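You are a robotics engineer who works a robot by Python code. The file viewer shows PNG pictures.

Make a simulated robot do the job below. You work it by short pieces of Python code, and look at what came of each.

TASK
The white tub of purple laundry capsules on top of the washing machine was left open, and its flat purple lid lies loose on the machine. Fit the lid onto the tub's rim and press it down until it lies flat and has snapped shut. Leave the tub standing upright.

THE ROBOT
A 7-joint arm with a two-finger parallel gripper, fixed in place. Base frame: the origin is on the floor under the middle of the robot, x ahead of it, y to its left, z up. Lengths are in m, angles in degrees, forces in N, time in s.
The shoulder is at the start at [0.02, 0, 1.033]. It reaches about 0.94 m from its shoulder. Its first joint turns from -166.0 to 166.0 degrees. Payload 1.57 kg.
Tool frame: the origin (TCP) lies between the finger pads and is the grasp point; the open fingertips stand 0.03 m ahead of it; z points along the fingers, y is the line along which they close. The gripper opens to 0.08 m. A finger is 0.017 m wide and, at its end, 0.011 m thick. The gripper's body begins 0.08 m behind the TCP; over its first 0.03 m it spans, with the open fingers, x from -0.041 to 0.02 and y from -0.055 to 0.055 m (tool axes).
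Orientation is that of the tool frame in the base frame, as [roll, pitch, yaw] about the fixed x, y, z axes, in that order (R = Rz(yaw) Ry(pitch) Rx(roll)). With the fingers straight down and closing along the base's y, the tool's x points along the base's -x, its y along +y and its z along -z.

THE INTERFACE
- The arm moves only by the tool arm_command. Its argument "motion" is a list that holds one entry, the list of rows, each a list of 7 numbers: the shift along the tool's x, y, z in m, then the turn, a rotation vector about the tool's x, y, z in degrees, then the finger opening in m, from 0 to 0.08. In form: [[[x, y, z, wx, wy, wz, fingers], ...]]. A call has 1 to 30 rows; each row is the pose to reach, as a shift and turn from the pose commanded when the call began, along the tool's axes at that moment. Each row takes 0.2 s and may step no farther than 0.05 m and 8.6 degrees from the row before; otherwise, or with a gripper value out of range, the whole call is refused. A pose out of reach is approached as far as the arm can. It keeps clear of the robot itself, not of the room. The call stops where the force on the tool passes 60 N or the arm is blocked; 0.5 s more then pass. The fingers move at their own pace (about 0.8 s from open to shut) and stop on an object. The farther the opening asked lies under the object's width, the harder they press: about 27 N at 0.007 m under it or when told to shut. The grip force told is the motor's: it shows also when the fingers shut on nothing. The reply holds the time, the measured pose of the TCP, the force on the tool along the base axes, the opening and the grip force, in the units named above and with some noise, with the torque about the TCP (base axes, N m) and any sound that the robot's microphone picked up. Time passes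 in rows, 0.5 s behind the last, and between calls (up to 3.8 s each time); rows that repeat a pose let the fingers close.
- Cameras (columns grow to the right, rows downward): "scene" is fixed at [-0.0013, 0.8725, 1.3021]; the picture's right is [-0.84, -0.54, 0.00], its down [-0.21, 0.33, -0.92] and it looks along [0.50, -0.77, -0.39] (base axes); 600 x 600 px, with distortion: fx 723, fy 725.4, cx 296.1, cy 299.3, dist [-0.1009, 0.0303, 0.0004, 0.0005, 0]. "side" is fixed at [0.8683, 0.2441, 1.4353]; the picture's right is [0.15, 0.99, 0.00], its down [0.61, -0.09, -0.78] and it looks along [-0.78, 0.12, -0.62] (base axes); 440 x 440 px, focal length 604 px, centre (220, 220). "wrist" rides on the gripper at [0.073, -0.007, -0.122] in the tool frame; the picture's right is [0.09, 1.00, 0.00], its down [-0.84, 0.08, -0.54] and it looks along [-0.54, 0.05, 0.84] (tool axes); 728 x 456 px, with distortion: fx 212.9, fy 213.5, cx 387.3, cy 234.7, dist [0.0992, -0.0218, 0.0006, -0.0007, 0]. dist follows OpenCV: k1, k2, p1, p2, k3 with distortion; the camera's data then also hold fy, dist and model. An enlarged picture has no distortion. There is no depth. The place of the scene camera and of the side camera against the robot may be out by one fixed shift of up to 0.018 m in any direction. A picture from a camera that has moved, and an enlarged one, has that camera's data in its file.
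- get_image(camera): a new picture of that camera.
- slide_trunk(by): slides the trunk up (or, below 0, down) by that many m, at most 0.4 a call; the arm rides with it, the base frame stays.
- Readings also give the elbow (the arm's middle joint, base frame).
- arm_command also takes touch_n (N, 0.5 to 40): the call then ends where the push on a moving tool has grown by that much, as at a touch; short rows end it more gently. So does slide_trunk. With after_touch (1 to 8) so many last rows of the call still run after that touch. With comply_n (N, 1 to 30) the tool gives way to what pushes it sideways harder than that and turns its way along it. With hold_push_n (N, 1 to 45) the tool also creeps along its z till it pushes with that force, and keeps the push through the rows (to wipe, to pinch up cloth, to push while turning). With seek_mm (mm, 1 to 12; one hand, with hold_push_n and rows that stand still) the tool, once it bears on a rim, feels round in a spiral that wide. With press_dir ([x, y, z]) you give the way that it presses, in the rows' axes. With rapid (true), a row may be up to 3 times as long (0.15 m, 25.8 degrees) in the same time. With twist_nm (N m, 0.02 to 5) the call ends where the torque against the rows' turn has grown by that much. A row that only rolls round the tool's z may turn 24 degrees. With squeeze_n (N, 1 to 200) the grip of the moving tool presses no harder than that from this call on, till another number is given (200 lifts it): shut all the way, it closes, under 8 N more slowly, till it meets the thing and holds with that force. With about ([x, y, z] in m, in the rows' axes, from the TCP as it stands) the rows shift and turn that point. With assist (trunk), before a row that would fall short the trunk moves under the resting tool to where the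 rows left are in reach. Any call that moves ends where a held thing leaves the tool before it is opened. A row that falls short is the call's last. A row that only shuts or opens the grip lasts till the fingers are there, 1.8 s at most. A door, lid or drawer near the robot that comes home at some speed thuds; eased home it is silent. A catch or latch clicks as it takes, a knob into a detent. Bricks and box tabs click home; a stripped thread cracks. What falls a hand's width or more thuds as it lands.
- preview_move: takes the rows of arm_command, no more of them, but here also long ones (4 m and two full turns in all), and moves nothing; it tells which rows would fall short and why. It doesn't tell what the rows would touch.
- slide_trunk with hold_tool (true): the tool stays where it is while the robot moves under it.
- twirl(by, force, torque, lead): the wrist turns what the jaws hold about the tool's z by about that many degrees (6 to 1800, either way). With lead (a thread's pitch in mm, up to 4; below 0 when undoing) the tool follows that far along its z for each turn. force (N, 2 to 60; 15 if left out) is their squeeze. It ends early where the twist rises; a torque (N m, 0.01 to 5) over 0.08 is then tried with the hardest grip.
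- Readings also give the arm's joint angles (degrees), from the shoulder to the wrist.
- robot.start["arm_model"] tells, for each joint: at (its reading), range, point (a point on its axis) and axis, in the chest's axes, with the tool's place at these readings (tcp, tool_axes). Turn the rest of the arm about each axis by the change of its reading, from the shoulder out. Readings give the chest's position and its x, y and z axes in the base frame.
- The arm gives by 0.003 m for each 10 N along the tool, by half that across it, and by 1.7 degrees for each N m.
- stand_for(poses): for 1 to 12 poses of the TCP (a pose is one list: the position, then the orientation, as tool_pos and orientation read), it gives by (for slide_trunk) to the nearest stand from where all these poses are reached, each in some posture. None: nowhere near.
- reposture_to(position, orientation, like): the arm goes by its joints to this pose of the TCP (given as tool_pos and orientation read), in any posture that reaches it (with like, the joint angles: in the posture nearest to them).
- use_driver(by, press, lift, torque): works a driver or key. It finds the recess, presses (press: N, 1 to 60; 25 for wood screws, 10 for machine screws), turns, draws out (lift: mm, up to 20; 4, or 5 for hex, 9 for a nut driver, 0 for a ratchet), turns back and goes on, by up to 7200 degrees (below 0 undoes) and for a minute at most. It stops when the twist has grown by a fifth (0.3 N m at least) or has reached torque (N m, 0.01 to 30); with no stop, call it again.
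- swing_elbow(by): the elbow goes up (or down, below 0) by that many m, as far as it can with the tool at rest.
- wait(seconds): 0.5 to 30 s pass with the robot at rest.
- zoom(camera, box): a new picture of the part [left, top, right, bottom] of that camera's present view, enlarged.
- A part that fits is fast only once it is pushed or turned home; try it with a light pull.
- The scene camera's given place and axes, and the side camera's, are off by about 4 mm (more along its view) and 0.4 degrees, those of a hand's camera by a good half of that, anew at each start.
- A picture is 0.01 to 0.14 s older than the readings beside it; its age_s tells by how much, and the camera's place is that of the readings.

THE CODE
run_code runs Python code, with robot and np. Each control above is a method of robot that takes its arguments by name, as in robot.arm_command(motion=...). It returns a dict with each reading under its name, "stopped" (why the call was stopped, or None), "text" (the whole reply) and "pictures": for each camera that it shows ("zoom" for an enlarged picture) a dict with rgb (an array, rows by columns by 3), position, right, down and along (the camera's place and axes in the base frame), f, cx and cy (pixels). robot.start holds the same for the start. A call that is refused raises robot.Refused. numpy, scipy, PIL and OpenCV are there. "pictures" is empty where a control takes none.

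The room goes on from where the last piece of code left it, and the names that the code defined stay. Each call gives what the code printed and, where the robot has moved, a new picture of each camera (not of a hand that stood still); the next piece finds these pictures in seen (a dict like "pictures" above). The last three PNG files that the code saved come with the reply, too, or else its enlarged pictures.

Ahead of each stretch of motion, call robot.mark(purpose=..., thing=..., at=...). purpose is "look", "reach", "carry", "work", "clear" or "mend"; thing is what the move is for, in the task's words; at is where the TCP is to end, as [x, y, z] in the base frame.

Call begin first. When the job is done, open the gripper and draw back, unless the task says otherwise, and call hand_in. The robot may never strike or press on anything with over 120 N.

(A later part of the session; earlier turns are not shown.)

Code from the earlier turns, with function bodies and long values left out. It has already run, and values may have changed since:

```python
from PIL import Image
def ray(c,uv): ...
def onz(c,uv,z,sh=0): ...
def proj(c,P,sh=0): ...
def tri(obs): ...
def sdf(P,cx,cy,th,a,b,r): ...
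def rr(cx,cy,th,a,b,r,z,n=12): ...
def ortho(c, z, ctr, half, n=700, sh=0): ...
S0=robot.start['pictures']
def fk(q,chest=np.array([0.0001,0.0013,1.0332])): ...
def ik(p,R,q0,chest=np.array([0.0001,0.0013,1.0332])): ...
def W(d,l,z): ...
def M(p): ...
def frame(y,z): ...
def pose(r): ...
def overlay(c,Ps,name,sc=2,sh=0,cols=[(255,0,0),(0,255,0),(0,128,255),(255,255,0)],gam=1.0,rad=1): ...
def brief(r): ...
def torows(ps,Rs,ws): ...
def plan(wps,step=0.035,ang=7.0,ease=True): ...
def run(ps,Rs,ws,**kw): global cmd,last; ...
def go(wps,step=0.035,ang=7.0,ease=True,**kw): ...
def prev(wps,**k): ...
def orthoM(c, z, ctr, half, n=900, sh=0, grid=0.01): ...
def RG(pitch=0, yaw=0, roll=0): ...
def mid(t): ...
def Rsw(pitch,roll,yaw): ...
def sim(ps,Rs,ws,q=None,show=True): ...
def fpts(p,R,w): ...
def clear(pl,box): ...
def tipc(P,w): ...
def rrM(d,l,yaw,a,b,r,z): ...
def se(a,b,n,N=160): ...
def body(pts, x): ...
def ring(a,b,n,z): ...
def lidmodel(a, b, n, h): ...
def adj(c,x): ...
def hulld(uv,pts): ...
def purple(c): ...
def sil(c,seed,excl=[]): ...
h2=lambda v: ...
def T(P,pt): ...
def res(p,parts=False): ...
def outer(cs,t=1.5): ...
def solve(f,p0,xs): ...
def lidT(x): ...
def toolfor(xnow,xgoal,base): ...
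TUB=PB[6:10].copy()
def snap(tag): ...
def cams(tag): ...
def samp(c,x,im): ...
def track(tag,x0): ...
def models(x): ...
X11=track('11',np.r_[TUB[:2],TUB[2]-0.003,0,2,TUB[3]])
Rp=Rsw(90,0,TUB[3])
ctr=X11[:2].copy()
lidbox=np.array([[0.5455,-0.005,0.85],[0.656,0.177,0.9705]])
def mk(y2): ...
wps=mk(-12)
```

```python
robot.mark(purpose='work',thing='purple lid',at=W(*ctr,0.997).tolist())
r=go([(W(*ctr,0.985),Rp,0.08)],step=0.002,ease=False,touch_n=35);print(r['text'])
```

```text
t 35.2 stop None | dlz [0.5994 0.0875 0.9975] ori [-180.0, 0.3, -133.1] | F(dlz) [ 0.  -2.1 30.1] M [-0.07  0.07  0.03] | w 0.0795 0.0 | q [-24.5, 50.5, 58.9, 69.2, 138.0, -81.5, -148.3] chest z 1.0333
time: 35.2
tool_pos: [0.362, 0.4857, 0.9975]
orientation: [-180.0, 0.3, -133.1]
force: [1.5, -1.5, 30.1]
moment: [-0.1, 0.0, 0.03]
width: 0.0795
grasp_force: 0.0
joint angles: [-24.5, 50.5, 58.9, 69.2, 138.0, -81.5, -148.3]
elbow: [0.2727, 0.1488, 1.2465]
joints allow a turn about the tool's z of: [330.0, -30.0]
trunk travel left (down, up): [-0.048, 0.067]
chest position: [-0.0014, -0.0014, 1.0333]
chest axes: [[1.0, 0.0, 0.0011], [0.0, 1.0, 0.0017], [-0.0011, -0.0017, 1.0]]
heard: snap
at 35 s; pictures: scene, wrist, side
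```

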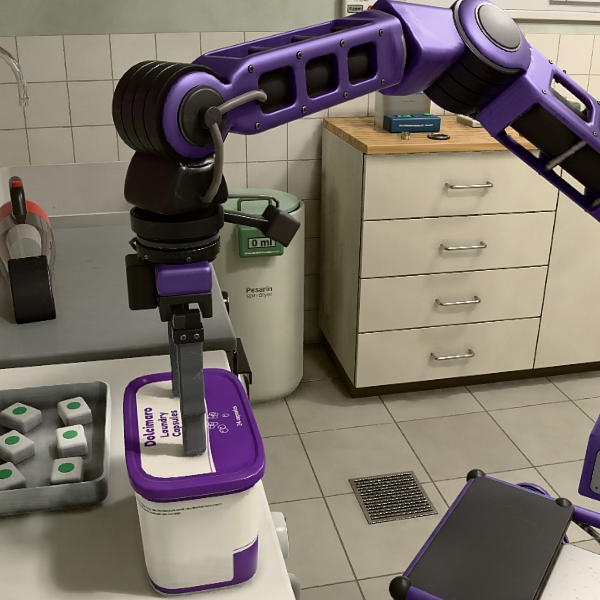

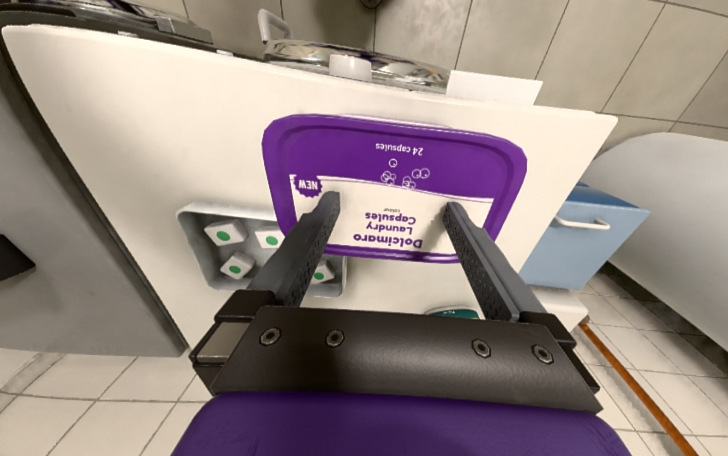

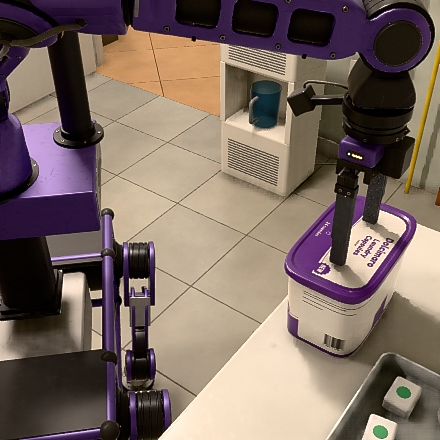

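```python
snap('12')
def silfit(tag,x0):
    # fit the lid's outline against the background (upper and side edges)
    c,s_=cams(tag);pts=[]
    for cam,seed in ((c,(420,330)),(s_,(70,260))):
        cs=sil(cam,seed);e=hulld(proj(cam,models(x0)[0]),cs);pts.append(cs[abs(e)<5])
    f=lambda x:np.concatenate([hulld(proj(cam,models(x)[0]),p) for cam,p in zip((c,s_),pts)])
    x,_=solve(f,np.array(x0),np.array([.001]*3+[1]*3))
    print(tag,[len(p) for p in pts],((x[:3]-TUB[:3])*1000).round(1),(x[3:]-[0,0,TUB[3]]).round(2),np.std(f(x)).round(2));return x
silfit('11',X11);silfit('12',X11-[0,0,0.002,0,0,0])
c,s_=cams('12');overlay(c,[],'a.png');overlay(s_,[],'b.png');
```

```text
11 [79, 62] [ 0.2 -0.3 -4.4] [0.31 0.09 0.17] 1.48
12 [75, 48] [-0.2  0.3 -5.7] [0.09 0.15 0.13] 1.19
at 35 s; pictures: a.png, b.png
```

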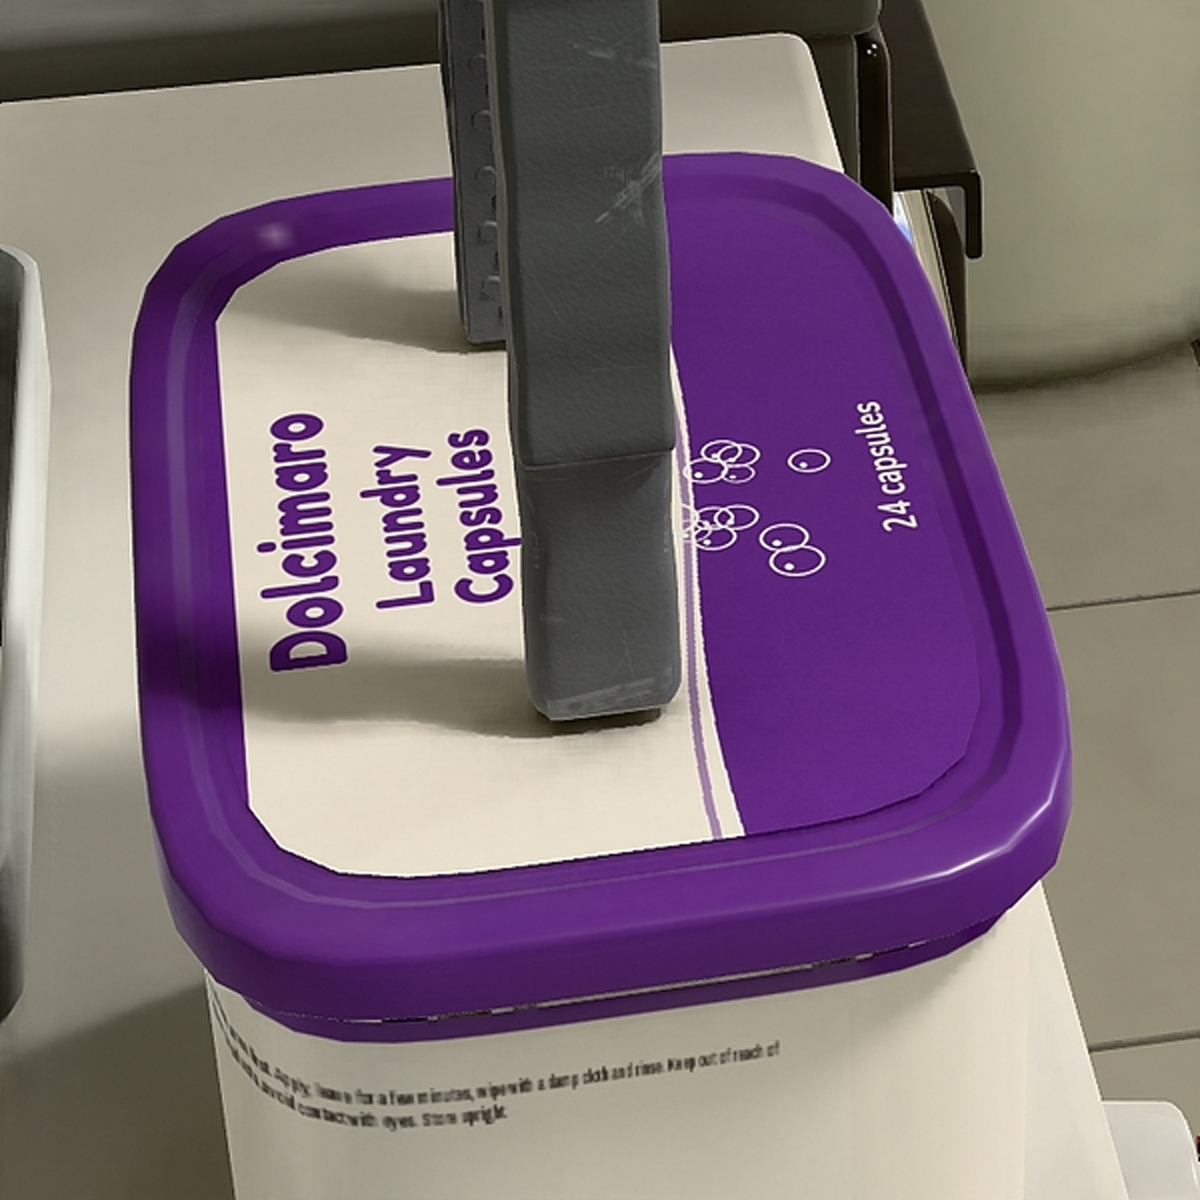

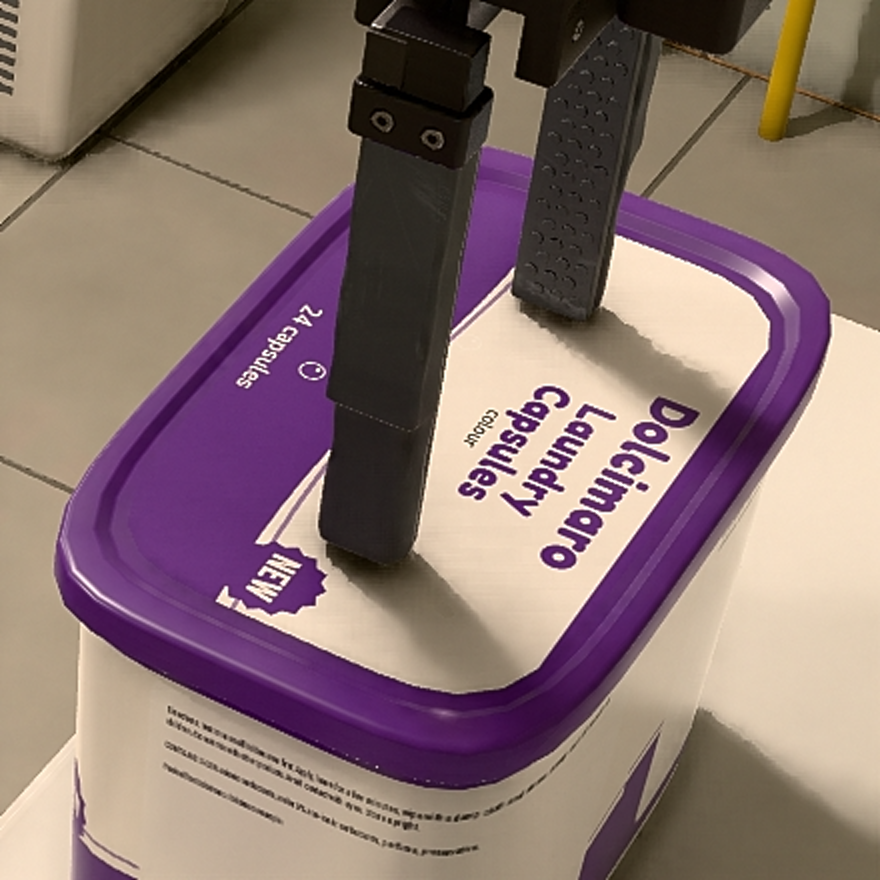

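```python
end=W(0.52,ctr[1],1.12)
robot.mark(purpose='clear',thing='purple lid',at=end.tolist())
r=go([(W(*ctr,1.03),Rp,0.08),(end,Rp,0.08)],step=0.025);print(r['text'])
```

```text
t 37.5 stop None | dlz [0.5194 0.0855 1.1174] ori [180.0, -0.2, -133.1] | F(dlz) [ 0.1 -0.8 -1.2] M [ 0.01 -0.01 -0.01] | w 0.0795 0.1 | q [-12.4, 39.1, 75.3, 76.6, 142.5, -91.6, -144.2] chest z 1.0331
time: 37.5
tool_pos: [0.3068, 0.4277, 1.1174]
orientation: [180.0, -0.2, -133.1]
force: [0.7, -0.5, -1.2]
moment: [0.01, 0.0, -0.01]
width: 0.0795
grasp_force: 0.1
joint angles: [-12.4, 39.1, 75.3, 76.6, 142.5, -91.6, -144.2]
elbow: [0.2422, 0.0855, 1.3073]
joints allow a turn about the tool's z of: [330.0, -40.0]
trunk travel left (down, up): [-0.048, 0.067]
chest position: [-0.0021, -0.0009, 1.0331]
chest axes: [[1.0, 0.0, -0.0001], [0.0, 1.0, 0.0], [0.0001, 0.0, 1.0]]
at 37 s; pictures: scene, wrist, side
```

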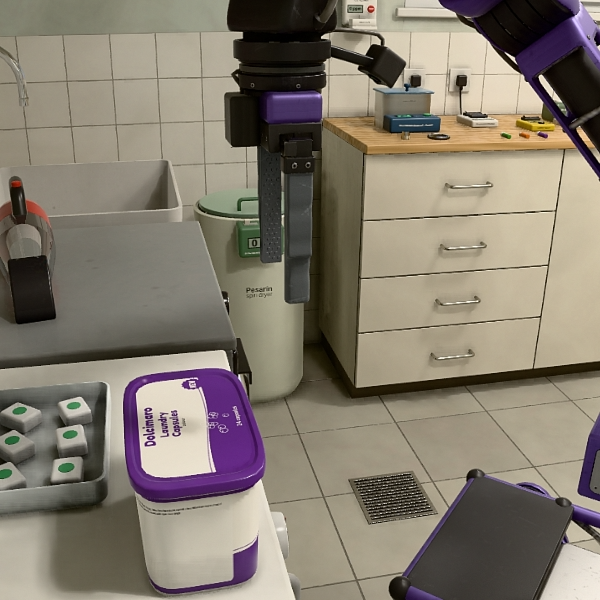

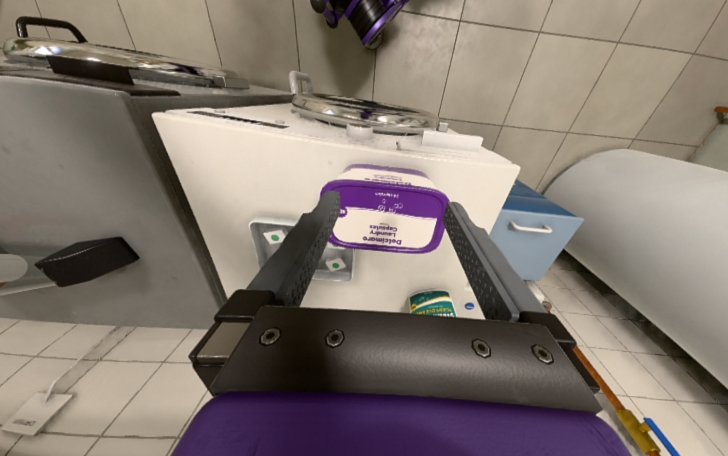

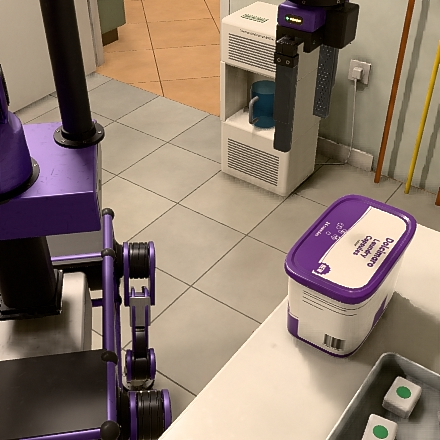

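```python
snap('13');X13=track('13',X11-[0,0,0.0013,0,0,0]);silfit('13',X13)
a=robot.get_image(camera='scene')['pictures']['scene']['rgb']
Image.fromarray(np.hstack([S0['scene']['rgb'][320:,:320],a[320:,:320]])).resize((1280,560),Image.LANCZOS).save('a.png')
c,s_=cams('13');overlay(c,[],'b.png');overlay(s_,[],'c.png');
```

```text
lid-tub mm [-0.1  0.4 -5.4] rx,ry,dyaw [ 0.09 -0.04  0.15] rms 0.16
13 [81, 60] [-0.2  0.2 -5.5] [0.17 0.06 0.12] 1.28
at 37 s; pictures: a.png, b.png, c.png
```

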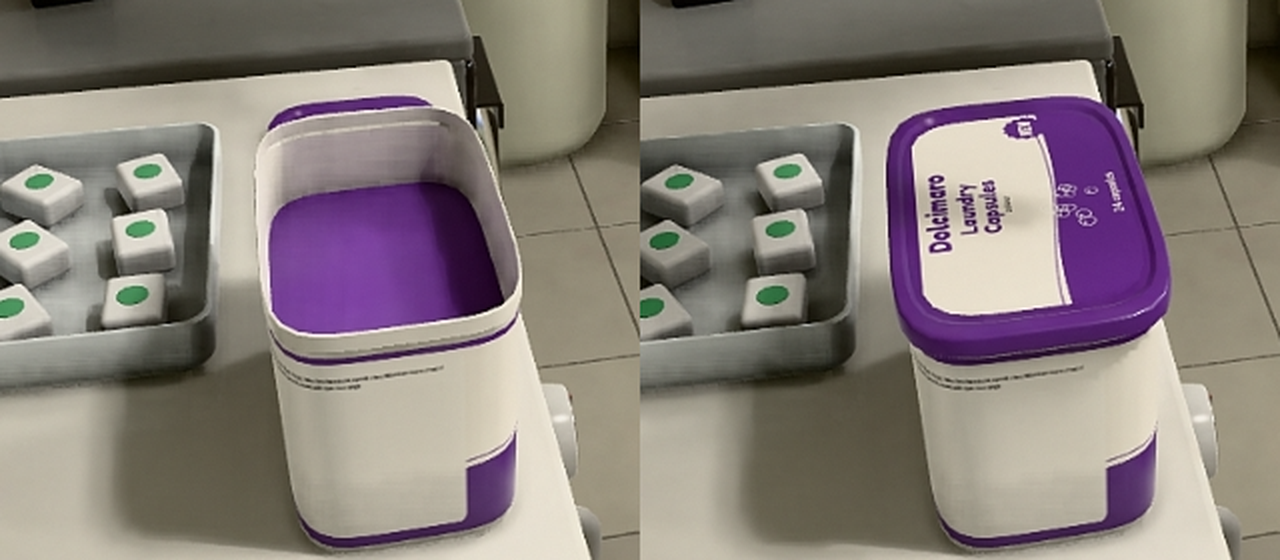

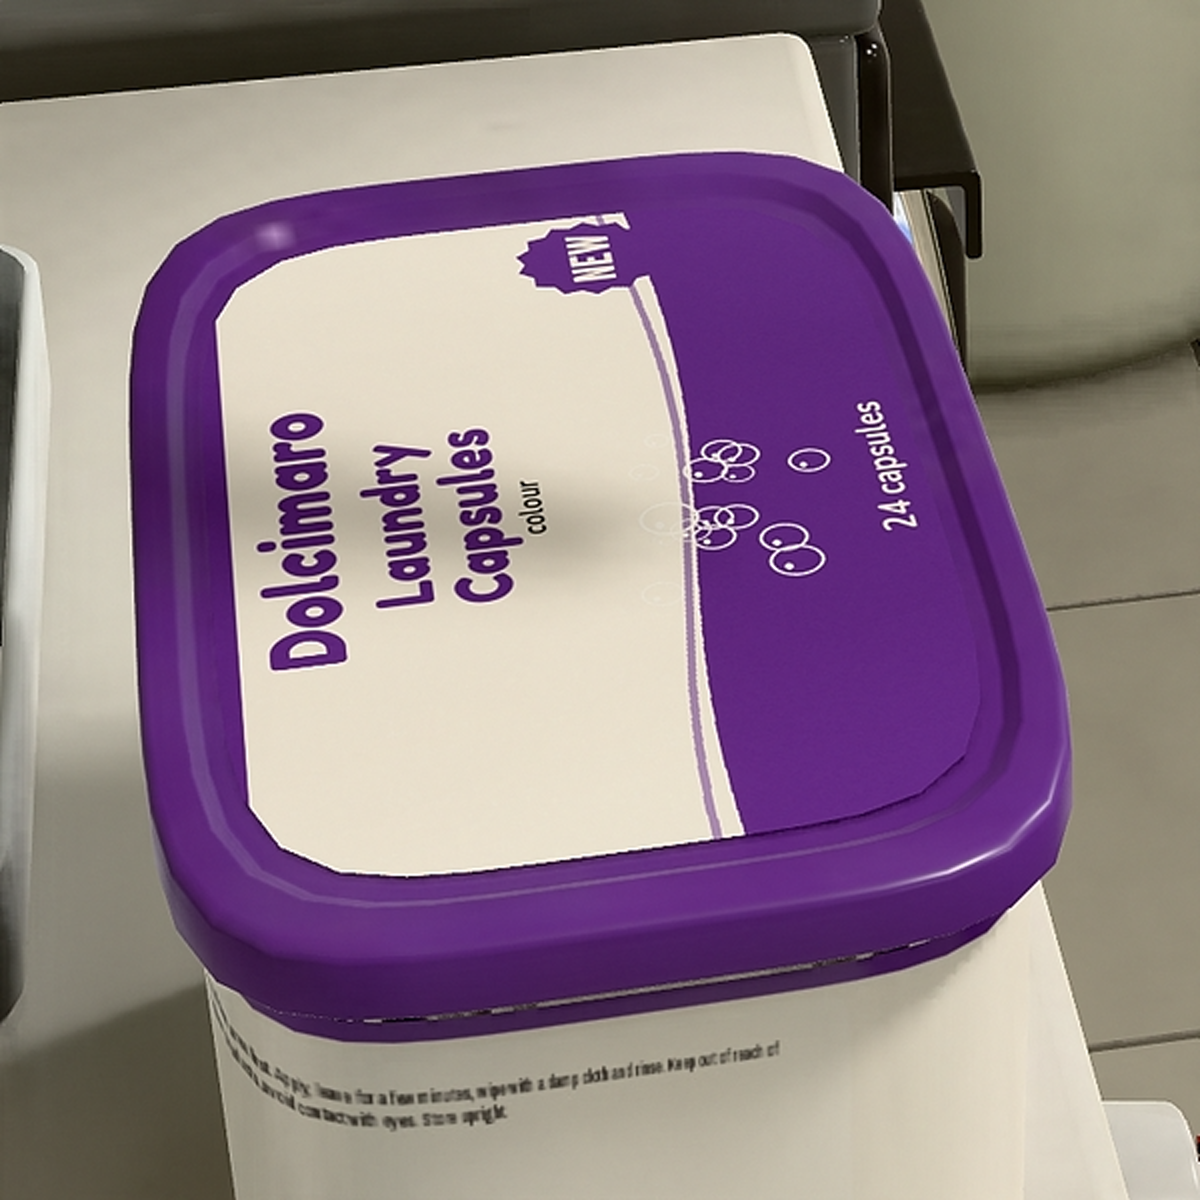

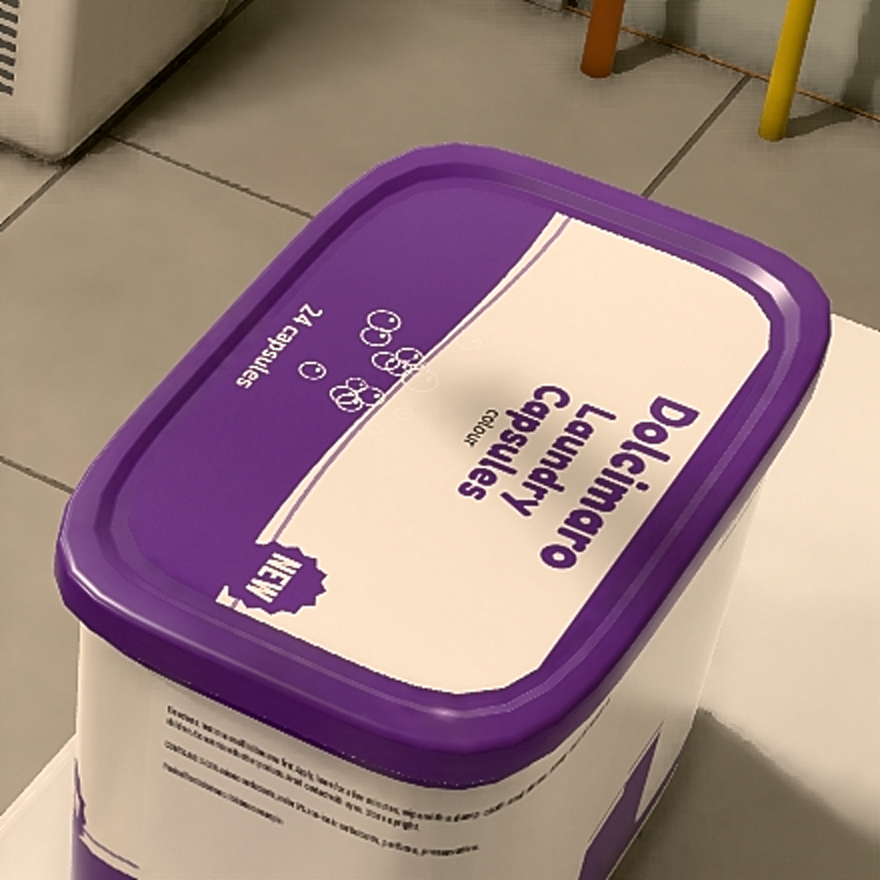

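Request:
hand_in()

```text
Handed in.
```

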